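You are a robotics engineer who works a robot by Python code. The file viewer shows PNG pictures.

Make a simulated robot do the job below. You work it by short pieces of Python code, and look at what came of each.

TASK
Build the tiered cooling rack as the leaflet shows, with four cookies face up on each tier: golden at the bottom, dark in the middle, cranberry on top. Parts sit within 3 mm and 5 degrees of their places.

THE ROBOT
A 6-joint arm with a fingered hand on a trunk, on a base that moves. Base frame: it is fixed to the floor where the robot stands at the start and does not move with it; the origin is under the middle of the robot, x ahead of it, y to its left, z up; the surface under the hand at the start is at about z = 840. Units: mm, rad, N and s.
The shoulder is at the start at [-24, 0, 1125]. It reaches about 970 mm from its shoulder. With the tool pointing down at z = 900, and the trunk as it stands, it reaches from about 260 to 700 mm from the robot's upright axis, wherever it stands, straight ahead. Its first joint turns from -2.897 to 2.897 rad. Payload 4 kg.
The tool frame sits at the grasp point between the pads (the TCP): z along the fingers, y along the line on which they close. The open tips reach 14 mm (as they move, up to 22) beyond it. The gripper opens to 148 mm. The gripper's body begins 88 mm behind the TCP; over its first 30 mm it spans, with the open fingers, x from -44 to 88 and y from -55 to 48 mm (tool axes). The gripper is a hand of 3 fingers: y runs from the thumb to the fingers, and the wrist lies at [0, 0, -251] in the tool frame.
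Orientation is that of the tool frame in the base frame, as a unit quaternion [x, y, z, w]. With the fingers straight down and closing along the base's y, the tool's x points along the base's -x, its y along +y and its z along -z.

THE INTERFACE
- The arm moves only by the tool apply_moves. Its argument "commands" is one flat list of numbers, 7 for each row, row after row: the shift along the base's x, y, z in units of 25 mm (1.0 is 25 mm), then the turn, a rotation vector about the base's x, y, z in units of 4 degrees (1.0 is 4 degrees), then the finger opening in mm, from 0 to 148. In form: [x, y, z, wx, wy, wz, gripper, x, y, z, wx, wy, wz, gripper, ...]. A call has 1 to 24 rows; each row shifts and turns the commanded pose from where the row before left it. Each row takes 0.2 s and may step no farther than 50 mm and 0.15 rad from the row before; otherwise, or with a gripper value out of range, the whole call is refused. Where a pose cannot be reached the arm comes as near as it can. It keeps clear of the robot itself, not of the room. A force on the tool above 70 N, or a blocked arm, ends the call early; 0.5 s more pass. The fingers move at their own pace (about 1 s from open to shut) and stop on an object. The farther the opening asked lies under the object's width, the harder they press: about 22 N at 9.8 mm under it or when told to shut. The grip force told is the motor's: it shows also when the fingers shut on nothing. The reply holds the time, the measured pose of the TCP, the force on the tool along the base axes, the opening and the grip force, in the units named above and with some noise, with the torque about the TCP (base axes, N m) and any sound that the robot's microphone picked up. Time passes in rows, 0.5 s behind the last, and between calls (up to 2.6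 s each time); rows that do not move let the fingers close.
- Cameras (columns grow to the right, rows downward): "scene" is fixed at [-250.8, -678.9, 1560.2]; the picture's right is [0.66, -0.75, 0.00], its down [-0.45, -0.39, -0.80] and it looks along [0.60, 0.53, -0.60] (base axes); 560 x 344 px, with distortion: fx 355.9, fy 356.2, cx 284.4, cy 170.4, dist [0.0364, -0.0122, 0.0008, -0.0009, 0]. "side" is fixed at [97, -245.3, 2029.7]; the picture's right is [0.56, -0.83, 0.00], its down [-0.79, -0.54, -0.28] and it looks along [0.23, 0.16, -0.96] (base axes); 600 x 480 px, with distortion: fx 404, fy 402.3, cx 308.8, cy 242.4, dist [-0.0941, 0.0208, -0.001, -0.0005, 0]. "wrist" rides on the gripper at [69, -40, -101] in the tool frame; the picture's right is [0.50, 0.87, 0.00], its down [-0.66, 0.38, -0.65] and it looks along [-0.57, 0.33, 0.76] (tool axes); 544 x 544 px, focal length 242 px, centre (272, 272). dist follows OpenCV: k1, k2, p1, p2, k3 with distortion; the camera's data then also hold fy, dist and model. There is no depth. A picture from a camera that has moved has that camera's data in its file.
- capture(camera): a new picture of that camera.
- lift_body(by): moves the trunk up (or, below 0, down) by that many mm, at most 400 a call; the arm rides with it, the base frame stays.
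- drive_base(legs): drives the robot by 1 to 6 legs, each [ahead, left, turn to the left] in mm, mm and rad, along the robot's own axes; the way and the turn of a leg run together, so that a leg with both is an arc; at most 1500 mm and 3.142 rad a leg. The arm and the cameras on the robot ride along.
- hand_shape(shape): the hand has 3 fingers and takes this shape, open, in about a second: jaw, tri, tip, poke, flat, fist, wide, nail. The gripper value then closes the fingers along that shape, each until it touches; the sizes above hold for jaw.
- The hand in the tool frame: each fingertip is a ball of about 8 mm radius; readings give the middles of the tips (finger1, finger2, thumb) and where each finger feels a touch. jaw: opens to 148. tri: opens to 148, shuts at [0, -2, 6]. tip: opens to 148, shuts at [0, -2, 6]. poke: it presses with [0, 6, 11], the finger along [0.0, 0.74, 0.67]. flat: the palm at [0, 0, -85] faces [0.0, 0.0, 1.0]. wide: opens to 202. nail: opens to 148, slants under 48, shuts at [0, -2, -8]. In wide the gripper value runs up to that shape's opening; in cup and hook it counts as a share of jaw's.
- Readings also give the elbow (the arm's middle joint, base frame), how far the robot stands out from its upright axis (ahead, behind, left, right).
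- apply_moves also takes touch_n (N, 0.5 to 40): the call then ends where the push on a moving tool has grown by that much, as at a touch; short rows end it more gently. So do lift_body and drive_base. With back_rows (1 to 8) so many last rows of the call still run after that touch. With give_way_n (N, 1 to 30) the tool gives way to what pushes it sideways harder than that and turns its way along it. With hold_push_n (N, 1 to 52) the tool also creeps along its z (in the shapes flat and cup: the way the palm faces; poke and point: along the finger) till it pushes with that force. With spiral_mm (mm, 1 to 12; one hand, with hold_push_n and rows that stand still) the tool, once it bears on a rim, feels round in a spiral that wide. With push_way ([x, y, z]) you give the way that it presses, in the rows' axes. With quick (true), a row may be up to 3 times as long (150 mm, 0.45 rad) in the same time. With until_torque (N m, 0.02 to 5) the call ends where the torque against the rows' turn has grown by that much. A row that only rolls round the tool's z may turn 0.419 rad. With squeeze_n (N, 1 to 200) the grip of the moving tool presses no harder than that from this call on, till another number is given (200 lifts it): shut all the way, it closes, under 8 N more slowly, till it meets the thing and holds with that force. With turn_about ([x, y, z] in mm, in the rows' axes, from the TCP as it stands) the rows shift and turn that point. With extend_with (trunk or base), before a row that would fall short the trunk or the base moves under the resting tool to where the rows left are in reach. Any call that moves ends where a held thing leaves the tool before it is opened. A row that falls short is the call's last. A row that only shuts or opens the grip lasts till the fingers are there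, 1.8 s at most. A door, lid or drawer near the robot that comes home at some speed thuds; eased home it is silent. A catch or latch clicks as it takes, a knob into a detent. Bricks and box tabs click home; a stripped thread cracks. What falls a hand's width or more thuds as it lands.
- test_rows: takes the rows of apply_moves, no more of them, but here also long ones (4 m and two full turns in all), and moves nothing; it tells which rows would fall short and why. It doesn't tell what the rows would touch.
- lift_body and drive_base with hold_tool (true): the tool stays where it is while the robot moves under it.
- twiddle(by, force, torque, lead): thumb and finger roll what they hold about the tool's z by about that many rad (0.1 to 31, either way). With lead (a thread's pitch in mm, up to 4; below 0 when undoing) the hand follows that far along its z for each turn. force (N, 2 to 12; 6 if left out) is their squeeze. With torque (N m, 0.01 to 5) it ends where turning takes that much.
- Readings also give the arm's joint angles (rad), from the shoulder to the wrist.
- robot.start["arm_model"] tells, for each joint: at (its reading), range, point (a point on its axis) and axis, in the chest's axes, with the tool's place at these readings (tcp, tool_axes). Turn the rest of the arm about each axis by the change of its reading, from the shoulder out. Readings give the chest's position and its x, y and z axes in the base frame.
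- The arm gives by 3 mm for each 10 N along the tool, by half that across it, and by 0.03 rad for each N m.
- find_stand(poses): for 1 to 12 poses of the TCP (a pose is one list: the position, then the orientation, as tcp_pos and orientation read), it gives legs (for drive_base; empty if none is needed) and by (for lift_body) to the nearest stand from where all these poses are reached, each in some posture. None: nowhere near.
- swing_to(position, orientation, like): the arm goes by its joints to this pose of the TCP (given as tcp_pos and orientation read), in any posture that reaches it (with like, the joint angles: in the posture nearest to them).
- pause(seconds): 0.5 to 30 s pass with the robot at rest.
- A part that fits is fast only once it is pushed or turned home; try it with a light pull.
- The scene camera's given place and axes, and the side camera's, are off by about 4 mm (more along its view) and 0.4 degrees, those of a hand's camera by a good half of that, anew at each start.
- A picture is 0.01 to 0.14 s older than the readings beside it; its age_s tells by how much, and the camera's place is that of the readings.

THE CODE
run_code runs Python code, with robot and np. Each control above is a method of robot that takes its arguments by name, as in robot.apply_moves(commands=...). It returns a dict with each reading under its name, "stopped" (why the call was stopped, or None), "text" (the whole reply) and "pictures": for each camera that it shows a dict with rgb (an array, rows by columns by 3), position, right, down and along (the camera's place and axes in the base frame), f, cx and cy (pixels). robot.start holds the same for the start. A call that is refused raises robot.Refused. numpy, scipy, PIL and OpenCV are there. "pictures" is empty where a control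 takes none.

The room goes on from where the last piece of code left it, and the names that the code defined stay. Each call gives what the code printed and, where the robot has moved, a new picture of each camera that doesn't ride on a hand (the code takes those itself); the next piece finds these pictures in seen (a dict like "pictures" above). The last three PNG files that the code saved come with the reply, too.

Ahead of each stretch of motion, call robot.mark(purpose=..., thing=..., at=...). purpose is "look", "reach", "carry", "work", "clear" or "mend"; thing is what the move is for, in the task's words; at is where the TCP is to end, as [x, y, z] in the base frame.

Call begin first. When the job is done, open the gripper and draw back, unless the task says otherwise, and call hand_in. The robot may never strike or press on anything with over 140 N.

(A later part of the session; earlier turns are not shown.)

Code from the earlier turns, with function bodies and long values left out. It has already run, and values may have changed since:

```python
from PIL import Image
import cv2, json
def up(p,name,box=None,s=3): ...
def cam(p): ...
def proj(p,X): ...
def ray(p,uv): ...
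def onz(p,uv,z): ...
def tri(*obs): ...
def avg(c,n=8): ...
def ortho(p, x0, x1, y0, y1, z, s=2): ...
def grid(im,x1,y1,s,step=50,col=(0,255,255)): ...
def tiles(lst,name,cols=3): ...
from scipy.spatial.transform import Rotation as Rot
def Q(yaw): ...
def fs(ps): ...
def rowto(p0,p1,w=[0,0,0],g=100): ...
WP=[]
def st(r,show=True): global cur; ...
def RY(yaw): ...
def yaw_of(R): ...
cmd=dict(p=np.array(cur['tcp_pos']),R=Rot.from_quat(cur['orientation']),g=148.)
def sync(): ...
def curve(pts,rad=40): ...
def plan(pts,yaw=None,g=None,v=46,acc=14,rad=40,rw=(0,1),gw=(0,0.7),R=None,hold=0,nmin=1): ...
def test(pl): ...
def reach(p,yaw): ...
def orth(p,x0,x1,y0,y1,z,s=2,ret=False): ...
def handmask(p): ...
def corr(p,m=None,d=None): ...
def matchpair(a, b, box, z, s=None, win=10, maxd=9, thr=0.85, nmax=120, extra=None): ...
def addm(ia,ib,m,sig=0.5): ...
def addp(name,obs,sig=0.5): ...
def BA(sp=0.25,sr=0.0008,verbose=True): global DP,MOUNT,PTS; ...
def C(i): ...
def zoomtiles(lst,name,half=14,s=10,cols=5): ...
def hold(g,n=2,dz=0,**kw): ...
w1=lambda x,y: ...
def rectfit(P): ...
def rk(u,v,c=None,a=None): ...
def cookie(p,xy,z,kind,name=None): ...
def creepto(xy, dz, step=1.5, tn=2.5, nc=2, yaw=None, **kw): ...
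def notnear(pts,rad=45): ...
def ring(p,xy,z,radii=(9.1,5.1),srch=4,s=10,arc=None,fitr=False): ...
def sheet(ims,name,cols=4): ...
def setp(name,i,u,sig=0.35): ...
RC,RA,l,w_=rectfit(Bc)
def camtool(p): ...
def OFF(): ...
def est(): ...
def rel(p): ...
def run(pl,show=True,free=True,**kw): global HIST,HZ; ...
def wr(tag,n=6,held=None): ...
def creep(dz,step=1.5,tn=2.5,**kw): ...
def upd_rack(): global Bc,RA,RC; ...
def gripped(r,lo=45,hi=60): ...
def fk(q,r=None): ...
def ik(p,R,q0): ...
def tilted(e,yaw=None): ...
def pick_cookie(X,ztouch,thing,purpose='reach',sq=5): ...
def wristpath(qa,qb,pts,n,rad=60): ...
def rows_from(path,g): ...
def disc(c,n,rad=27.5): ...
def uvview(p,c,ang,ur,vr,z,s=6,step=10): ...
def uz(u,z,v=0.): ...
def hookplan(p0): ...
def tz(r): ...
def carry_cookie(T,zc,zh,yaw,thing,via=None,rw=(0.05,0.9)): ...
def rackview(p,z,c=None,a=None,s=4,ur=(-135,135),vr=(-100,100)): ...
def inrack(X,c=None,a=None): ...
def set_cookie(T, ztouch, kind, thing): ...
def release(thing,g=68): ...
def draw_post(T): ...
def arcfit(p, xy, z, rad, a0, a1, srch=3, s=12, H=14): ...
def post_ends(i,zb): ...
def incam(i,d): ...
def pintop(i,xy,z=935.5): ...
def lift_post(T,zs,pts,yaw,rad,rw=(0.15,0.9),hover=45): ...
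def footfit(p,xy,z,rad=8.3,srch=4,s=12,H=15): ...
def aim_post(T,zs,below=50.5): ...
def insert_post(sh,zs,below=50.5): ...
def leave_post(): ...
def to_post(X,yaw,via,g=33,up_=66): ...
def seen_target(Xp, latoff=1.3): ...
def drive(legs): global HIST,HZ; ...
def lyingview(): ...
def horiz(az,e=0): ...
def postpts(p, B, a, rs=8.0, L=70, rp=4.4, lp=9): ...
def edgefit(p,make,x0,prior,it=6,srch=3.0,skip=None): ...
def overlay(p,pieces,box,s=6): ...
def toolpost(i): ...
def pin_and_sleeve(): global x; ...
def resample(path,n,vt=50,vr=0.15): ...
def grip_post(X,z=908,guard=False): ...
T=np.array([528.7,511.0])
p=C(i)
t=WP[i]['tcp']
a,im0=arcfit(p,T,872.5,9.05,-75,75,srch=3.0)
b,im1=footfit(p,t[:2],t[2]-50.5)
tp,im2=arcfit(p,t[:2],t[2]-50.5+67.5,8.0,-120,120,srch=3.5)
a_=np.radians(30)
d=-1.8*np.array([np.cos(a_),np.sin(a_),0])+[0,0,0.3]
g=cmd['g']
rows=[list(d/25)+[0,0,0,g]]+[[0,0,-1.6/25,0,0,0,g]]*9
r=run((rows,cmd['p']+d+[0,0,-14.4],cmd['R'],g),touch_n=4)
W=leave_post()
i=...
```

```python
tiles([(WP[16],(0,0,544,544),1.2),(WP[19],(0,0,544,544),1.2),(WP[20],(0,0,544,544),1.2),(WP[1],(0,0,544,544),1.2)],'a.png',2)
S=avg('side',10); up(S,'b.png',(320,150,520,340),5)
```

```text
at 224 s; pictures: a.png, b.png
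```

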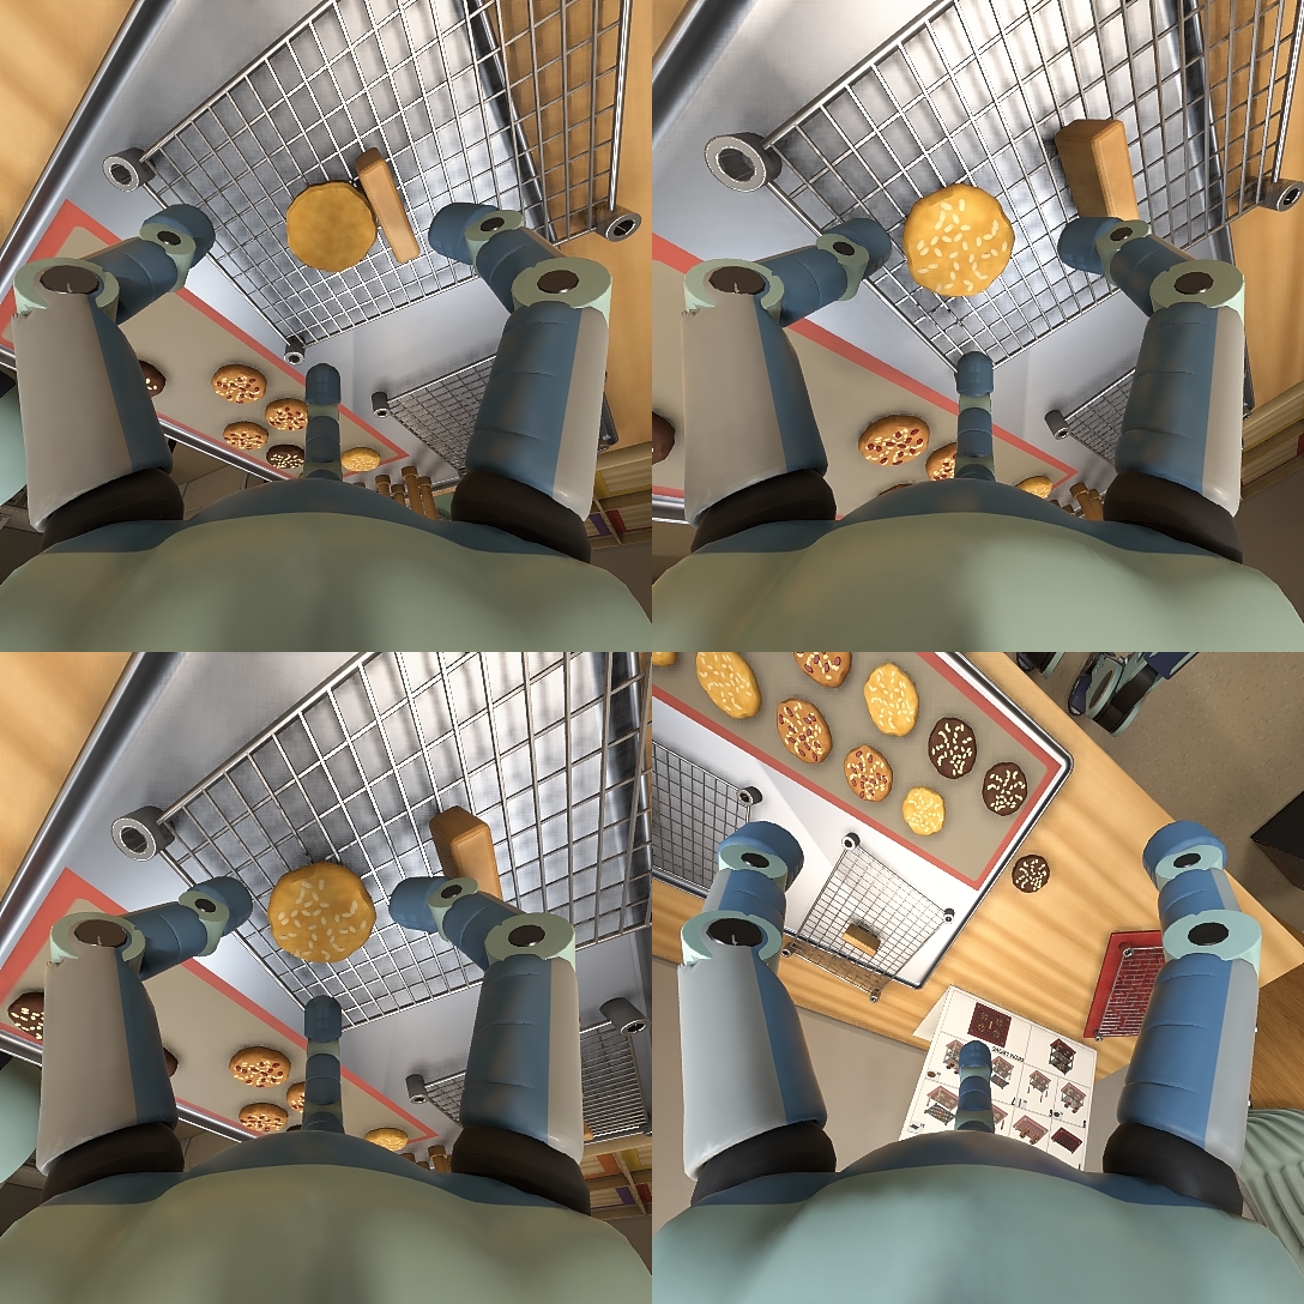

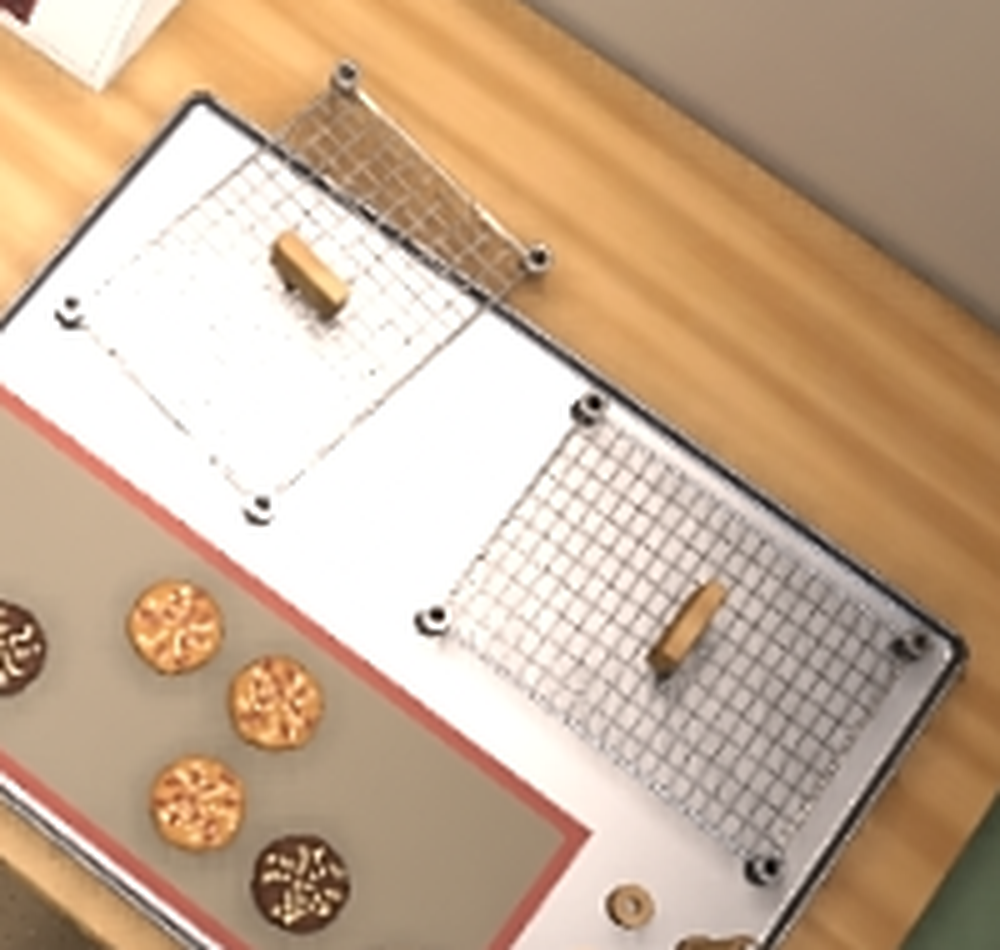

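```python
AC=np.array([601.7,-170.8]); AA=-13.9
def hgrip(c,a,off=4.8): return np.array(c[:2])+off*np.array([np.cos(np.radians(a)),np.sin(np.radians(a))])
X=hgrip(AC,AA); p=cmd['p']
robot.mark(purpose='reach',thing='tier',at=[float(X[0]),float(X[1]),884])
pl=plan([p+[0,0,72],rel([535,180,1000]),rel([X[0],X[1],965]),rel([X[0],X[1],925])],yaw=AA-90,g=52,rad=[18,150,25],rw=(0.15,0.9),gw=(0.2,0.6),v=49.5,acc=17); test(pl)
r=run(pl)
W=wr('over tier A',n=10); up(W,'a.png',None,2)
Image.fromarray(rackview(C(-1),859,AC,AA)).save('b.png')
```

```text
19 rows: every row is in reach
t 227.9 p [606.7, -171.5, 925.0] ypr [-103.65    0.      0.  ] F [0.1, -0.8, -0.1] T [0.05, 0.01, -0.02] w 51.9 g 0.0 stop None
   reading-est [0.3 0.4 0. ]
at 228 s; pictures: scene, side, a.png, b.png
```

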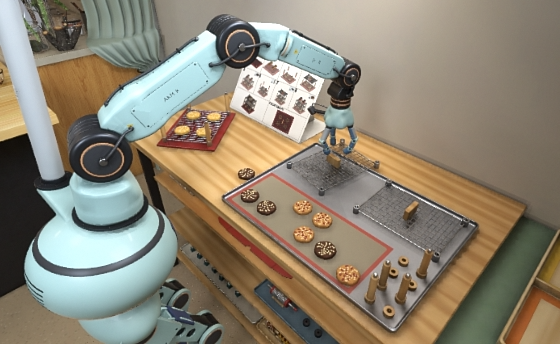

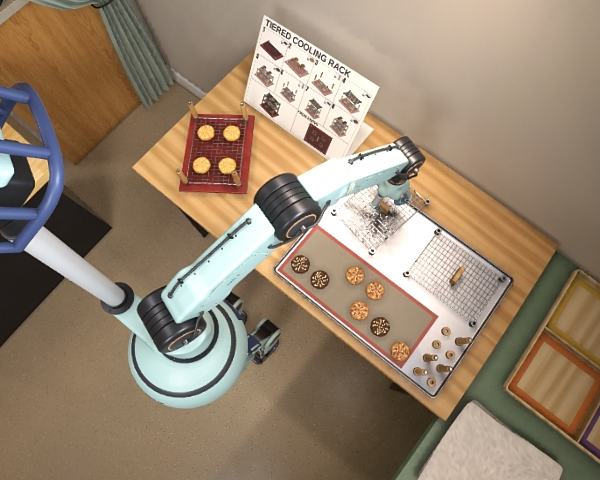

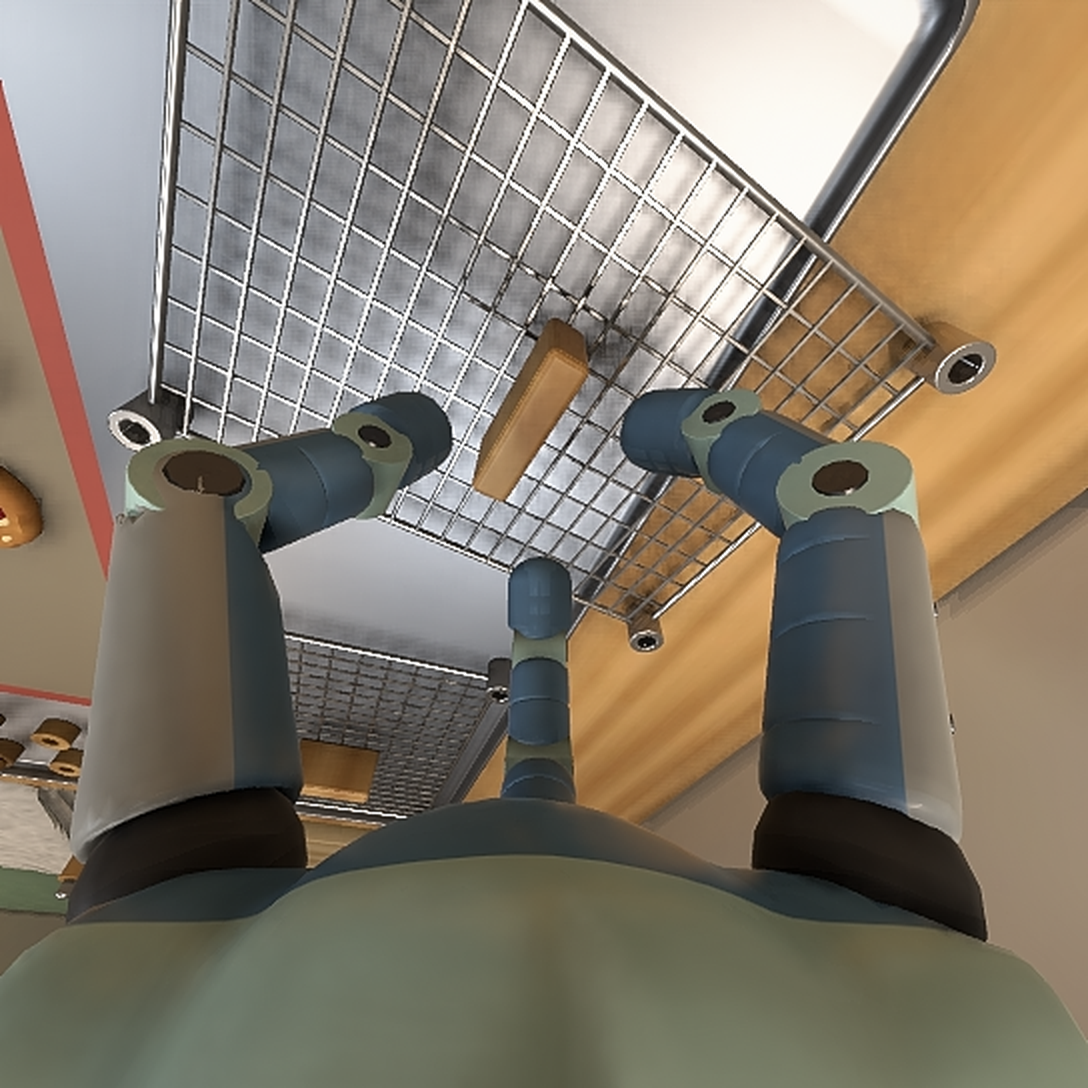

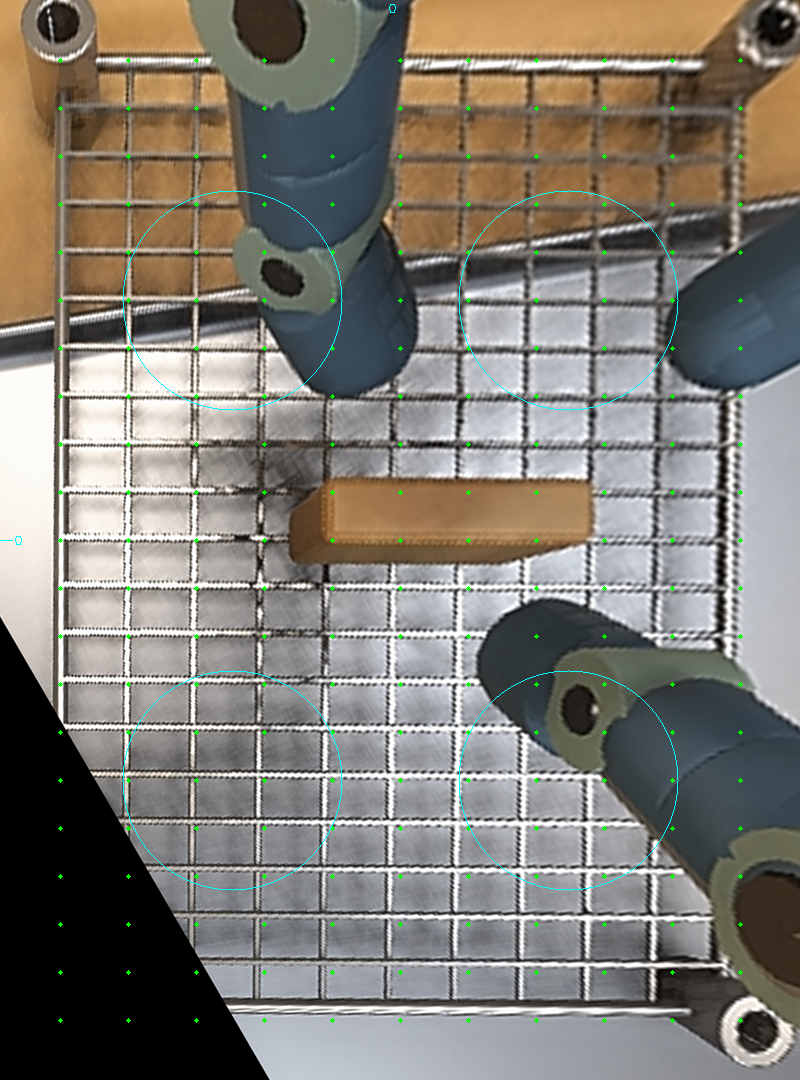

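```python
from scipy.optimize import least_squares
def TR(x): return Rot.from_euler('ZYX',[x[3],x[4],x[5]],degrees=True)   # x = cx,cy,cz,yaw,pitch,roll
def tw(x,L): return np.array(x[:3])+TR(x).apply(np.asarray(L,float).reshape(-1,3)).reshape(np.shape(L))
def tl(x,X): return TR(x).inv().apply((np.asarray(X,float)-np.array(x[:3])).reshape(-1,3)).reshape(np.shape(X))
def tview(p,x,w=0,s=4,ur=(-135,135),vr=(-100,100),dots=True):
    U,V=np.meshgrid(ur[1]-np.arange((ur[1]-ur[0])*s)/s,vr[1]-np.arange((vr[1]-vr[0])*s)/s,indexing='ij')
    P3=tw(x,np.stack([U,V,np.full_like(U,w)],-1)); uv=(proj(p,P3)-.5).astype(np.float32); uv[((P3-p['position'])@np.array(p['along']))<5]=-100
    im=cv2.remap(p['rgb'],uv[...,0],uv[...,1],cv2.INTER_CUBIC)
    if dots:
        for u in range(-120,121,12):
            for v in range(-85,86,17): cv2.circle(im,(int(round((vr[1]-v)*s)),int(round((ur[1]-u)*s))),2,(0,255,0),-1)
    return im
SEG=[((u,v+8.5),0) for u in range(-108,109,12) for v in range(-85,85,17)]+[((u+6,v),1) for u in range(-120,120,12) for v in range(-68,69,17)]
def fingermask(p):
    m=np.zeros((544,544),np.uint8); m[400:]=1
    Rt=p['Rt']; t=p['tcp']
    for k,tip in enumerate(p['tips']):
        d=np.r_[tip[:2]/np.linalg.norm(tip[:2]),0]; r=np.linalg.norm(tip[:2])
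        pts=[np.array(tip),d*(r+14)+[0,0,-16],d*(r*0.45+42)+[0,0,-47],d*45+[0,0,-92]]
        for a,b,rr in zip(pts[:-1],pts[1:],(10,13,15)):
            for s in np.linspace(0,1,8):
                X=t+Rt.apply(a+(b-a)*s); dep=(X-p['position'])@p['along']
                if dep>15: u=proj(p,X); cv2.circle(m,(int(u[0]),int(u[1])),int(242*rr/dep*1.05),1,-1)
    return m
def gridfit(p,x0,hw=0.0,rng=(3.0,2.0,1.5,1.5),fix=None,mask=None,show=True,maxd=215,fith=False):
    G=np.log(p['rgb'].astype(np.float32)+15); m=fingermask(p) if mask is None else mask; x=np.r_[np.array(x0,float),hw]; cam_=np.array(p['position'])
    o=np.arange(-5.5,5.51,0.125)
    for R_ in rng:
        ob=[]
        for (u,v),k in SEG:
            if abs(u)<9 and abs(v)<36: continue
            w=x[6] if k==0 else -x[6]; al=np.linspace(-5.5,5.5,9) if k==0 else np.linspace(-3.2,3.2,7)
            L=np.zeros((len(al),len(o),3)); L[...,2]=w
            L[...,0]=u+(o[None] if k==0 else al[:,None]); L[...,1]=v+(al[:,None] if k==0 else o[None])
            P=tw(x,L); c=P[len(al)//2,len(o)//2]
            if (c-cam_)@p['along']<20 or np.linalg.norm(c-cam_)>maxd: continue
            uv=(proj(p,P)-.5).astype(np.float32)
            if uv.min()<2 or uv.max()>541 or m[uv[...,1].astype(int),uv[...,0].astype(int)].any(): continue
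            A=cv2.remap(G,uv[...,0],uv[...,1],cv2.INTER_CUBIC); pr=A.mean(0)
            e=np.linalg.norm(np.gradient(pr,axis=0),axis=1)*8
            sc=np.convolve(e,np.ones(21),'same')/21; ok=np.abs(o)<=R_; j=np.argmax(np.where(ok,sc,-1)); cc=o[j]
            for _ in range(3):
                wt=np.maximum(e-0.25*e[np.abs(o-cc)<2].max(),0)**0.5*(np.abs(o-cc)<2.0); cc=(wt*o).sum()/wt.sum()
            q=sc[j]/(np.median(e[np.abs(o-cc)>2.4])+0.02)
            if q>2.5: Lm=np.array([u+cc*(k==0),v+cc*(k==1),w]); ob.append((k,u if k==0 else v,tw(x,Lm)-cam_,(u,v)))
        K=np.array([a[0] for a in ob]); val=np.array([a[1] for a in ob]); D=np.array([a[2] for a in ob])
        def res(y):
            c=tl(y,cam_); d=TR(y).inv().apply(D); w=np.where(K==0,y[6],-y[6]); Q=c+d*((w-c[2])/d[:,2])[:,None]
            return np.where(K==0,Q[:,0],Q[:,1])-val
        free=[i for i in range(7) if not (fix and i in fix) and (i<6 or fith)]
        def f(z): y=x.copy(); y[free]=z; return res(y)
        s=least_squares(f,x[free],loss='cauchy',f_scale=0.25); x[free]=s.x
    r=res(x); J=s.jac; sd=np.sqrt(np.diag(np.linalg.inv(J.T@J)))*1.5*np.median(abs(r))
    if show: print('   grid',x.round(2),'n',len(r),'med',np.median(abs(r)).round(2),'sd',sd.round(2))
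    gridfit.ob=(ob,r); return x[:6]
p=C(-1)
xa=gridfit(p,[602.2,-169.8,858,-13.9,-0.8,0],fith=True)
xa=gridfit(p,xa)
im=tview(p,xa); ob,r=gridfit.ob
for a,e in zip(ob,r):
    u,v=a[3]; cv2.circle(im,(int((100-v)*4),int((135-u)*4)),3,(255,0,0) if abs(e)>0.5 else (0,0,255),-1)
Image.fromarray(im).save('a.png')
m=fingermask(p); im=p['rgb'].copy(); im[m>0]//=2; up(im,'b.png',None,1.5)
```

```text
grid [ 6.0259e+02 -1.7078e+02  8.5460e+02 -1.4160e+01 -9.4000e-01 -2.5000e-01
  1.0600e+00] n 172 med 0.08 sd [0.02 0.03 0.06 0.02 0.05 0.11 0.08]
   grid [ 6.026e+02 -1.705e+02  8.548e+02 -1.429e+01 -7.200e-01  8.200e-01
  0.000e+00] n 173 med 0.17 sd [0.05 0.06 0.14 0.05 0.12 0.16]
at 228 s; pictures: a.png, b.png
```

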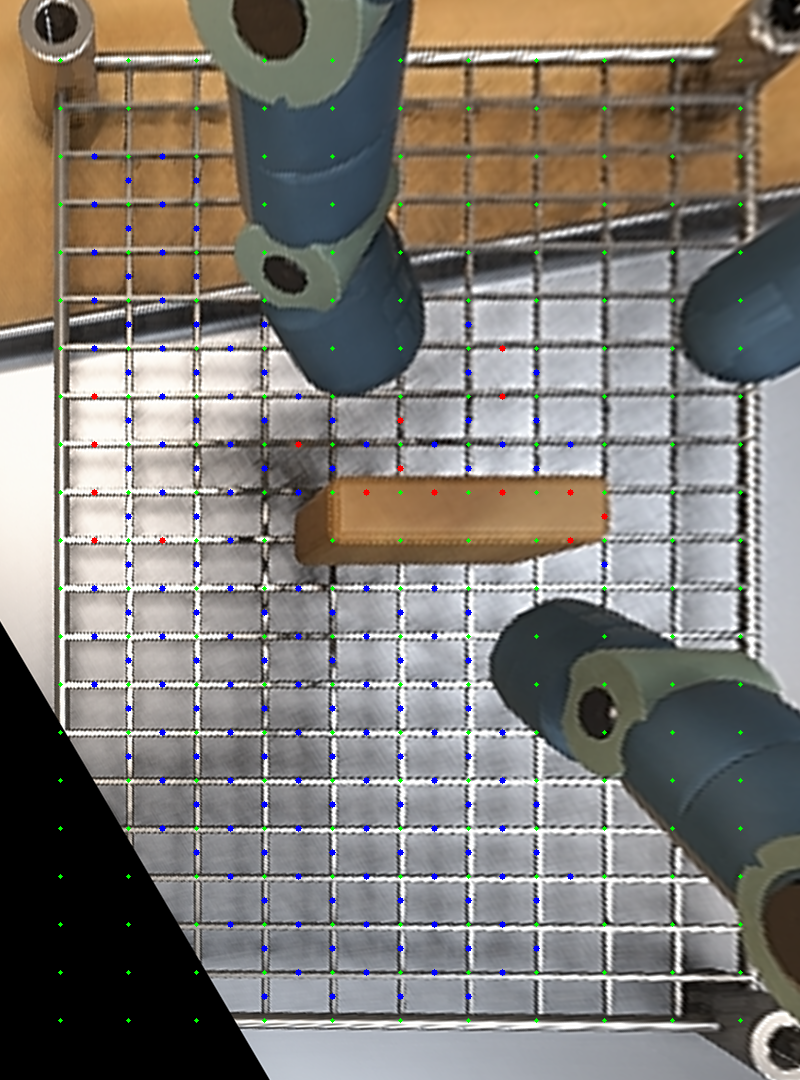

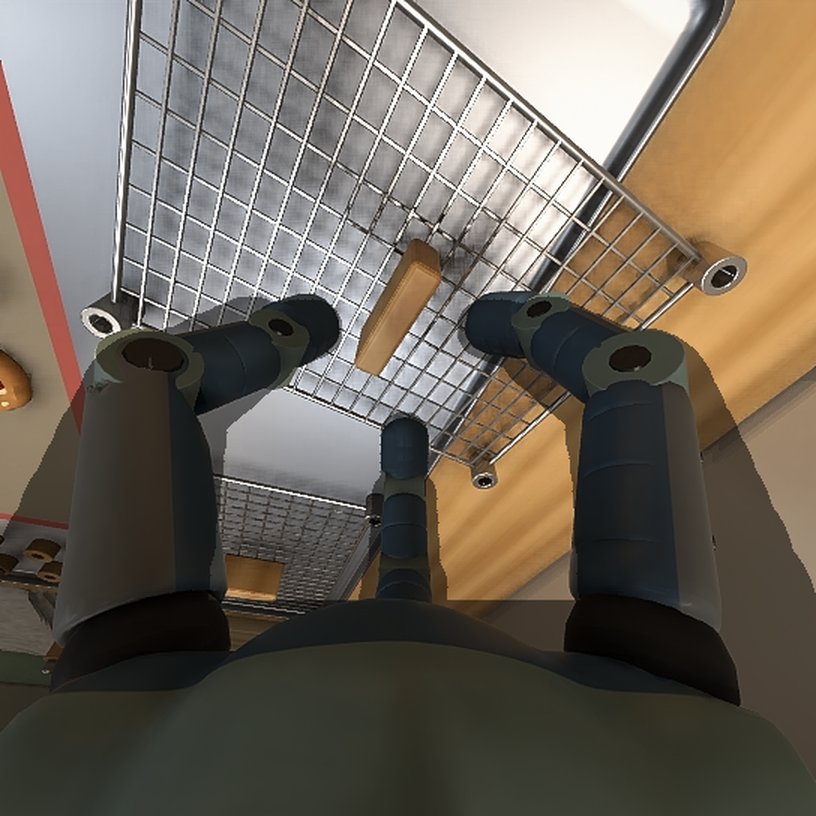

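```python
np.set_printoptions(suppress=True)
xa=gridfit(p,xa,hw=1.0,maxd=290,fith=True)
xa=gridfit(p,xa,hw=1.0,maxd=290)
ims=[]
for (u,v) in [(-120,-85),(120,85),(120,-85)]:
    X=tw(xa,[u,v,12.0]); Xs,uv,rr,im=ring(p,X,X[2],radii=(9.05,5.0),fitr=True); ims.append(im)
    c=tl(xa,p['position']); d=tl(xa,Xs)-c; s=(np.array([u,v])-c[:2])@d[:2]/(d[:2]@d[:2]); print(tl(xa,Xs).round(2),rr.round(2),'-> on axis',(c+d*s).round(2))
sheet(ims,'a.png',3)
ims=[grid(tview(p,xa,w,s=8,ur=(-15,15),vr=(-45,45),dots=False),15,45,8,5) for w in (1,34,37,40)]
sheet(ims,'b.png',1)
# the same fit on the base rack, from earlier pictures
for i in [4,8,21,24,29,35,44,49]:
    print(i,end=''); gridfit(C(i),[RC[0],RC[1],862.5,RA,0,0],hw=1.0,maxd=290,fith=True)
```

```text
grid [ 602.59 -170.75  854.63  -14.18   -0.81   -0.13    0.96] n 236 med 0.11 sd [0.03 0.04 0.07 0.02 0.05 0.09 0.07]
   grid [ 602.58 -170.77  854.6   -14.18   -0.82   -0.16    1.  ] n 236 med 0.1 sd [0.02 0.03 0.06 0.02 0.04 0.07]
[-119.77  -84.25   12.  ] [8.6  4.98] -> on axis [-120.16  -84.91   11.3 ]
[119.65  84.82  12.  ] [9.02 4.87] -> on axis [120.02  84.87  11.61]
[119.16 -84.4   12.01] [9.03 4.5 ] -> on axis [119.88 -85.12  11.24]
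4Traceback (most recent call last):
  File "code94", line 13, in <module>
    print(i,end=''); gridfit(C(i),[RC[0],RC[1],862.5,RA,0,0],hw=1.0,maxd=290,fith=True)
                     ~~~~~~~^^^^^^^^^^^^^^^^^^^^^^^^^^^^^^^^^^^^^^^^^^^^^^^^^^^^^^^^^^^
  File "code93", line 26, in gridfit
    G=np.log(p['rgb'].astype(np.float32)+15); m=fingermask(p) if mask is None else mask; x=np.r_[np.array(x0,float),hw]; cam_=np.array(p['position'])
                                                ~~~~~~~~~~^^^
  File "code93", line 17, in fingermask
    for k,tip in enumerate(p['tips']):
                           ~^^^^^^^^
KeyError: 'tips'
at 228 s; pictures: a.png, b.png
```

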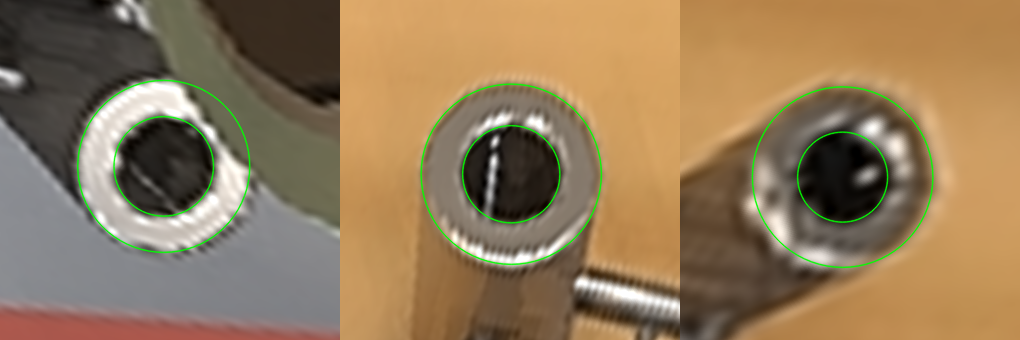

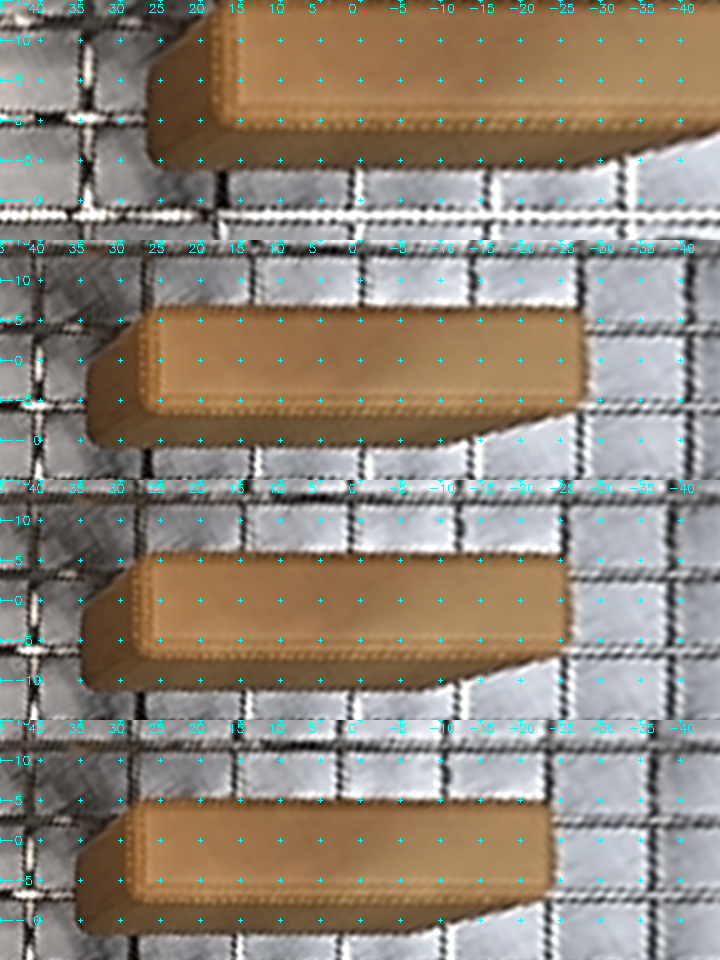

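```python
for w in WP:
    if 'tips' not in w:
        r_=(w.get('width',80)+18)/2; w['tips']=np.array([[r_*.866,r_/2,6],[-r_*.866,r_/2,6],[0,-r_,6]])
XB={}
for i in [4,5,8,21,24,29,33,35,37,44,49,52,53]:
    print(i,WP[i]['tag'],round(yaw_of(WP[i]['Rt'])),end='')
    try: XB[i]=gridfit(C(i),[RC[0],RC[1],861.8,RA,0,0],hw=1.0,maxd=290,fith=True)
    except Exception as e: print(' fail',e)
```

```text
4 over rack P4 1   grid [471.1  375.52 863.56  31.6   -0.07   0.41   0.69] n 159 med 0.14 sd [0.13 0.06 0.1  0.04 0.13 0.08 0.21]
5 near P4 1   grid [471.26 375.7  862.61  31.65  -0.16  -0.01   0.31] n 163 med 0.2 sd [0.15 0.09 0.11 0.05 0.09 0.09 0.18]
8 over P1 25   grid [470.92 375.66 863.15  31.49  -0.51   0.07   1.12] n 125 med 0.06 sd [0.03 0.02 0.06 0.02 0.06 0.05 0.06]
21 over P2 -60   grid [471.45 375.41 862.82  31.64  -0.46  -0.3    0.92] n 109 med 0.16 sd [0.06 0.09 0.18 0.05 0.12 0.16 0.14]
24 over P3 5   grid [471.09 375.24 863.88  31.41  -0.41  -0.27   1.25] n 152 med 0.16 sd [0.11 0.1  0.11 0.04 0.1  0.11 0.17]
29 post1 over nl -30   grid [471.51 376.42 864.2   31.72  -0.79   0.01   0.59] n 12 med 0.03 sd [0.38 0.48 0.1  0.14 0.36 0.12 0.53]
33 post1 released -30   grid [470.32 376.09 864.5   31.7   -0.41   0.04   0.78] n 83 med 0.15 sd [0.49 0.53 0.21 0.12 0.22 0.14 0.51]
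35 post2 over nr -20   grid [472.47 376.5  863.64  31.31  -0.51  -0.04  -0.04] n 85 med 0.1 sd [0.36 0.15 0.32 0.11 0.3  0.21 0.44]
37 post released -20   grid [470.79 375.52 863.01  31.64   0.07   0.32   0.81] n 95 med 0.15 sd [0.31 0.21 0.15 0.05 0.17 0.07 0.26]
44 level over fr -11   grid [473.74 373.05 864.81  30.53  -0.56  -1.9   -2.9 ] n 22 med 0.1 sd [1.47 2.63 2.02 0.58 0.69 1.1  2.29]
49 post4 over fl 0   grid [471.41 376.21 861.26  31.51  -0.9   -0.19   1.05] n 118 med 0.08 sd [0.04 0.06 0.18 0.03 0.11 0.12 0.13]
52 post seated 0   grid [470.41 375.9  861.23  31.48  -0.88  -0.2    1.04] n 95 med 0.09 sd [0.06 0.07 0.27 0.04 0.16 0.13 0.15]
53 post released 0   grid [470.43 376.   861.67  31.45  -0.73  -0.35   1.07] n 95 med 0.1 sd [0.08 0.08 0.31 0.06 0.18 0.17 0.17]
at 228 s; pictures: none, as the robot has not moved
```

```python
def grip_tier(xa,sq=14):
    H=tw(xa,[0,0,24.]); X=seen_target(hgrip(H,xa[3])); z=H[2]+5.5
    yaw=yaw_of(cmd['R'])+(((xa[3]-90)-yaw_of(WP[-1]['Rt'])+90)%180-90); print('   yaw',yaw,'z',z)
    robot.mark(purpose='reach',thing='tier',at=[float(X[0]),float(X[1]),float(z)])
    run(plan([rel([X[0],X[1],z+25]),rel([X[0],X[1],z])],yaw=yaw,g=44,rad=10,acc=10,rw=(0,0.5),gw=(0,0.8)),show=False)
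    r=hold(4,1,squeeze_n=sq); return r
r=grip_tier(xa); print(r['text'])
W=wr('tier gripped',n=10); up(W,'a.png',None,2); xg=gridfit(C(-1),xa,hw=1.0,maxd=290)
```

```text
correct by [-0.8 -0.5]
   yaw -104.39463228216648 z 884.1017595521745
t 230.4 p [605.1, -173.4, 884.6] ypr [-104.22    0.09    0.07] F [0.5, 0.4, 1.1] T [-0.01, 0.04, 0.01] w 17.3 g 2.5 stop None
   ['touch: [[14.7, 3.5, 7.5], -, [-0.2, -11.4, 7.4]]']
time_s: 230.4
tcp_pos: [605.1, -173.4, 884.6]
orientation: [0.789, 0.614, 0.001, 0.0]
contact_force: [0.5, 0.4, 1.1]
mean force: [0.02, 0.22, 0.05]
wrist_torque: [-0.01, 0.04, 0.01]
width: 17.3
gripper_force: 2.5
shape: jaw
fingertips: [[14.1, 9.3, 8.0], [-16.6, 10.1, 5.8], [-0.2, -19.0, 6.5]]
touch: [[14.7, 3.5, 7.5], -, [-0.2, -11.4, 7.4]]
joint angles: [0.328, 0.892, 0.0, 1.122, 0.051, 1.0, -0.143]
elbow: [315.8, -55.3, 1290.6]
joints allow a turn about the tool's z of: [3.142, -2.793]
trunk travel left (down, up): [-275.0, 42.0]
robot x, y, heading: [19.3, 55.1, -0.035]
stands out: [646.0, 278.0, 353.0, 269.0]
chest position: [-33.7, 57.9, 1129.0]
chest axes: [[0.9905, -0.0365, -0.1324], [0.0368, 0.9993, 0.0], [0.1323, -0.0049, 0.9912]]
stops so far: 1
   grid [ 602.42 -171.09  855.92  -14.09   -0.59   -0.1     1.  ] n 180 med 0.13 sd [0.04 0.03 0.07 0.03 0.05 0.09]
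at 230 s; pictures: scene, side, a.png
```

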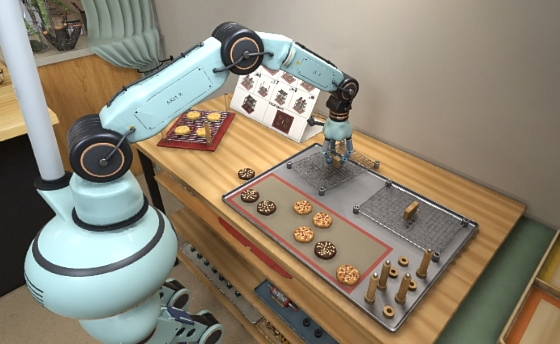

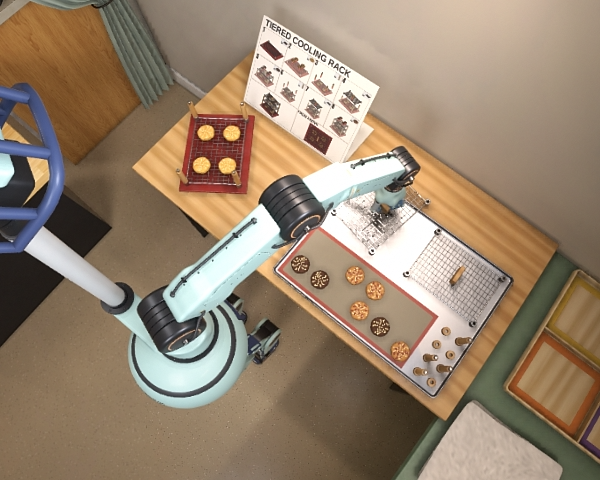

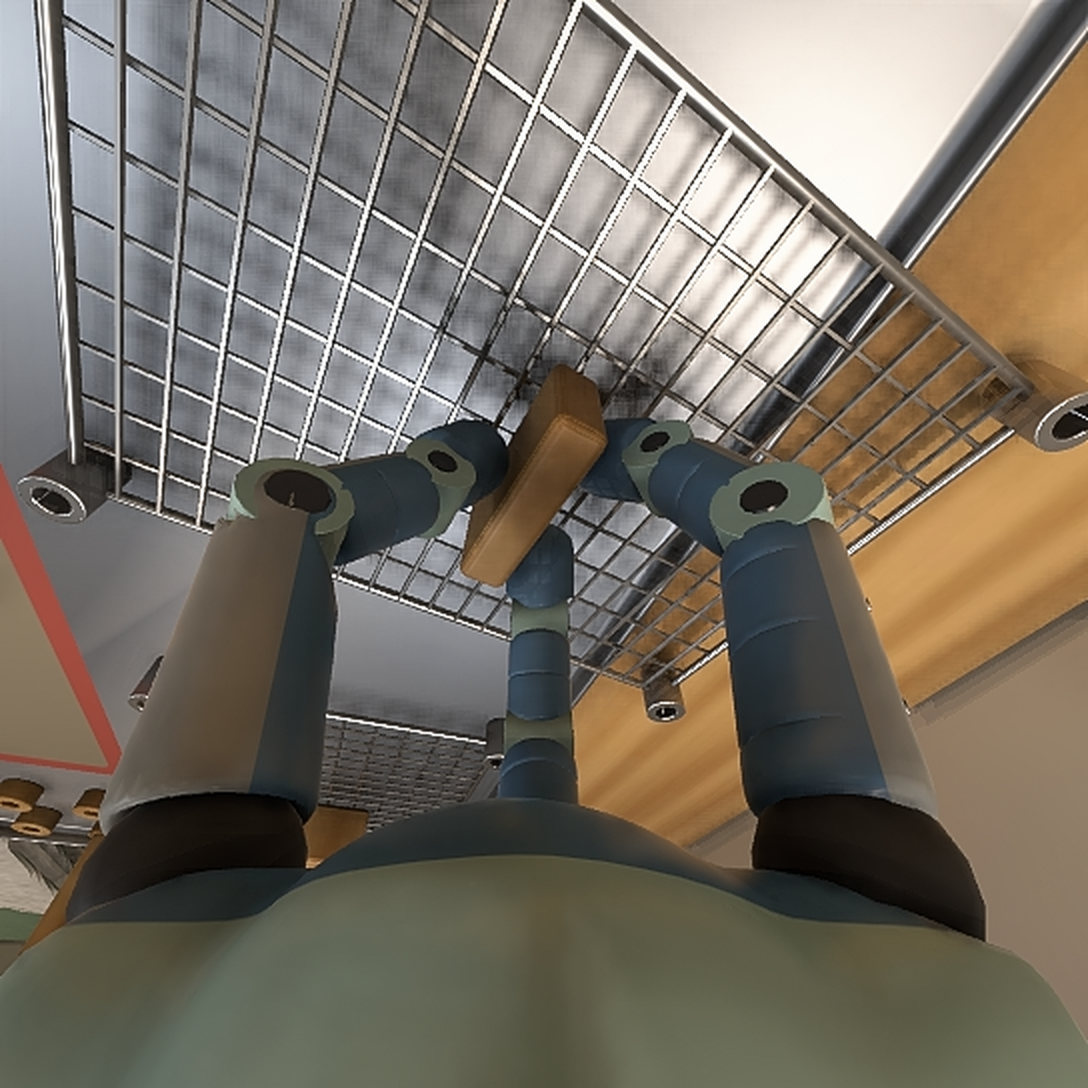

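```python
r=hold(2,3); print(r['text'])
W=wr('tier gripped',n=10); up(W,'a.png',(140,140,420,380),4); xg=gridfit(C(-1),xg,hw=1.0,maxd=290)
```

```text
t 231.2 p [604.8, -173.5, 884.3] ypr [-104.06    0.09    0.07] F [0.3, -0.8, -0.5] T [-0.01, 0.04, 0.05] w 14.8 g 14.0 stop None
   ['touch: [[3.5, 3.2, 4.2], [-6.5, 2.6, 2.4], [0.0, -12.3, 6.5]]']
time_s: 231.2
tcp_pos: [604.8, -173.5, 884.3]
orientation: [0.788, 0.615, 0.001, 0.0]
contact_force: [0.3, -0.8, -0.5]
mean force: [0.15, -0.14, 0.07]
wrist_torque: [-0.01, 0.04, 0.05]
width: 14.8
gripper_force: 14.0
shape: jaw
fingertips: [[6.0, 7.7, 3.6], [-7.8, 7.7, 3.5], [0.5, -17.1, 5.9]]
touch: [[3.5, 3.2, 4.2], [-6.5, 2.6, 2.4], [0.0, -12.3, 6.5]]
joint angles: [0.328, 0.894, 0.0, 1.121, 0.051, 1.002, -0.143]
elbow: [314.6, -55.7, 1288.4]
joints allow a turn about the tool's z of: [3.142, -2.793]
trunk travel left (down, up): [-275.0, 42.0]
robot x, y, heading: [19.3, 55.1, -0.035]
stands out: [647.0, 278.0, 353.0, 265.0]
chest position: [-33.8, 57.8, 1129.0]
chest axes: [[0.9905, -0.0365, -0.1323], [0.0368, 0.9993, 0.0], [0.1322, -0.0049, 0.9912]]
stops so far: 1
   grid [ 601.47 -171.23  856.44  -14.06   -0.61   -0.16    1.  ] n 182 med 0.13 sd [0.04 0.03 0.07 0.03 0.06 0.08]
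at 231 s; pictures: scene, side, a.png
```

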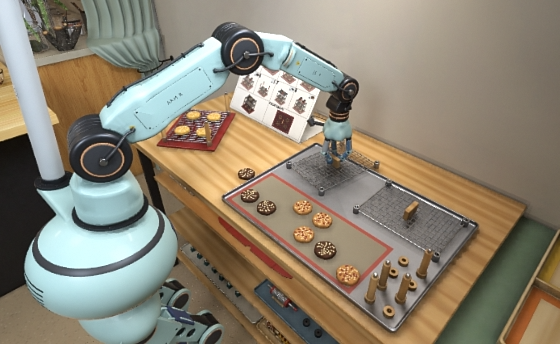

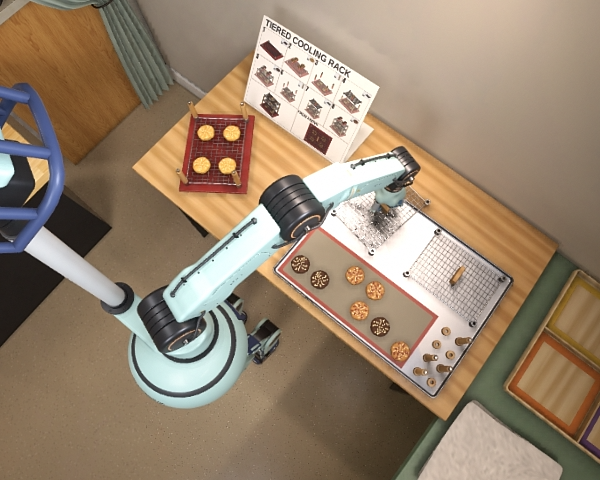

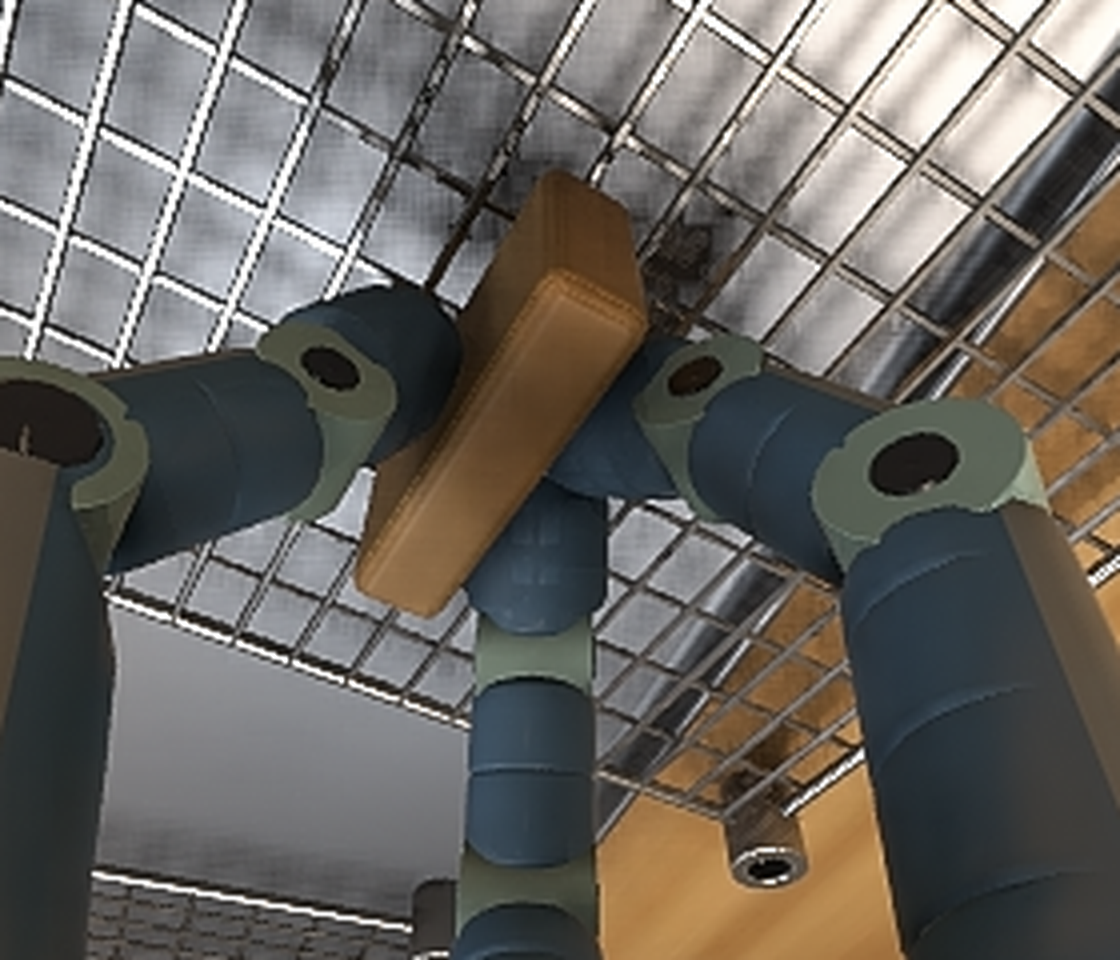

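```python
def inhand(i,x):
    w=WP[i]; return w['Rt'].inv().apply(np.array(x[:3])-w['tcp']), w['Rt'].inv()*TR(x)
def fromhand(i,h):
    w=WP[i]; return np.r_[w['tcp']+w['Rt'].apply(h[0]),(w['Rt']*h[1]).as_euler('ZYX',degrees=True)]
h0=inhand(-1,xg); print(h0[0].round(2))
robot.mark(purpose='carry',thing='tier',at=[475.,378.,982.])
r=run(plan([cmd['p']+[0,0,45]],acc=7,hold=2)); print(r['text'])
W=wr('tier lifted',n=10); up(W,'a.png',None,2); x1=gridfit(C(-1),fromhand(-1,h0),hw=1.0,maxd=290); h1=inhand(-1,x1); print(h1[0].round(2),np.degrees((h1[1]*h0[1].inv()).as_rotvec()).round(2))
```

```text
[ 0.56 -4.03 27.84]
t 232.7 p [606.6, -171.5, 927.6] ypr [-104.13    0.02    0.16] F [0.0, 0.2, -1.3] T [0.0, -0.01, 0.01] w 15.3 g 13.8 stop None
   reading-est [ 1.   0.9 -1.1]
   ['touch: [[5.0, 0.6, 5.1], [-7.7, 1.8, 5.3], [0.3, -12.8, 5.7]]']
time_s: 232.7
tcp_pos: [606.6, -171.5, 927.6]
orientation: [0.789, 0.615, 0.001, 0.001]
contact_force: [0.0, 0.2, -1.3]
mean force: [0.17, 0.49, -1.9]
wrist_torque: [0.0, -0.01, 0.01]
width: 15.3
gripper_force: 13.8
shape: jaw
fingertips: [[5.0, 6.4, 3.2], [-9.4, 6.3, 2.9], [0.8, -18.9, 7.3]]
touch: [[5.0, 0.6, 5.1], [-7.7, 1.8, 5.3], [0.3, -12.8, 5.7]]
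joint angles: [0.332, 0.836, 0.0, 1.103, 0.049, 1.075, -0.141]
elbow: [304.5, -51.9, 1310.0]
joints allow a turn about the tool's z of: [3.142, -2.793]
trunk travel left (down, up): [-275.0, 42.0]
robot x, y, heading: [19.3, 55.1, -0.035]
stands out: [646.0, 278.0, 353.0, 265.0]
chest position: [-33.8, 57.8, 1129.0]
chest axes: [[0.9905, -0.0365, -0.1324], [0.0368, 0.9993, 0.0], [0.1323, -0.0049, 0.9912]]
stops so far: 1
   grid [ 601.41 -170.86  899.62  -15.22   -3.12    0.1     1.  ] n 189 med 0.1 sd [0.03 0.03 0.03 0.02 0.03 0.04]
[ 0.46 -5.02 28.24] [-2.29  0.32  0.95]
at 233 s; pictures: scene, side, a.png
```

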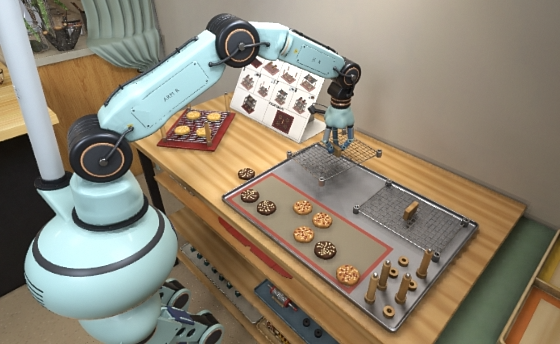

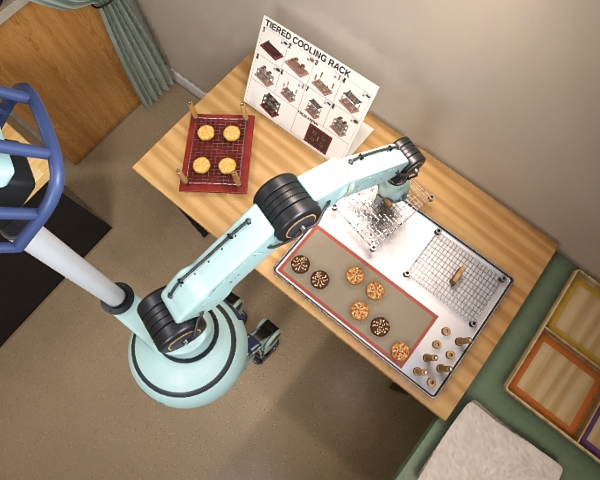

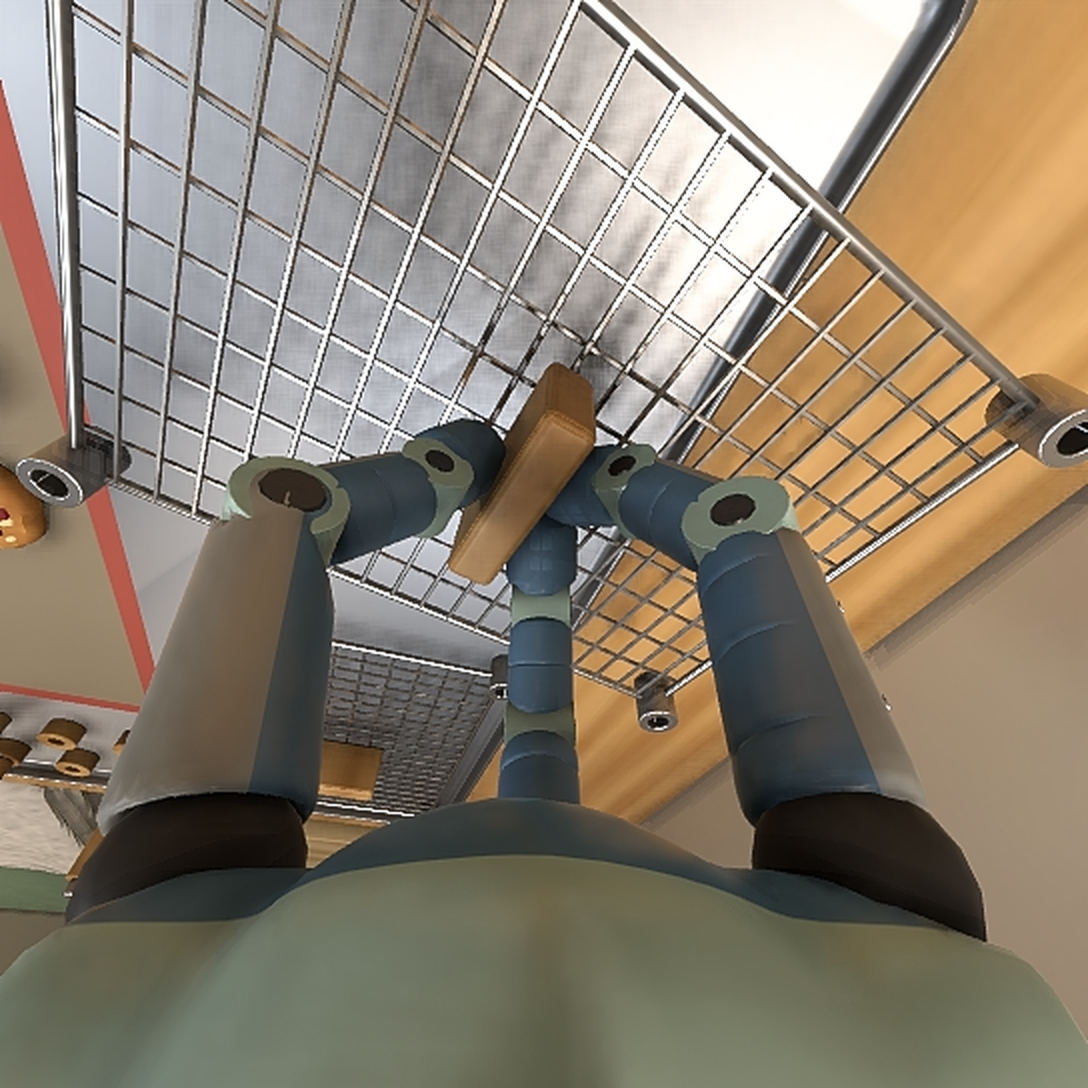

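```python
W=wr('tier lifted',n=10); x1=gridfit(C(-1),x1,hw=1.0,maxd=290); h2=inhand(-1,x1); print(h2[0].round(2),np.degrees((h2[1]*h1[1].inv()).as_rotvec()).round(2))
c_=robot.capture(camera='wrist'); print(c_['text'])
```

```text
grid [ 601.41 -170.87  899.62  -15.22   -3.12    0.1     1.  ] n 188 med 0.1 sd [0.03 0.03 0.03 0.02 0.03 0.04]
[ 0.45 -5.02 28.24] [-0. -0.  0.]
taken
at 233 s; pictures: none, as the robot has not moved
```

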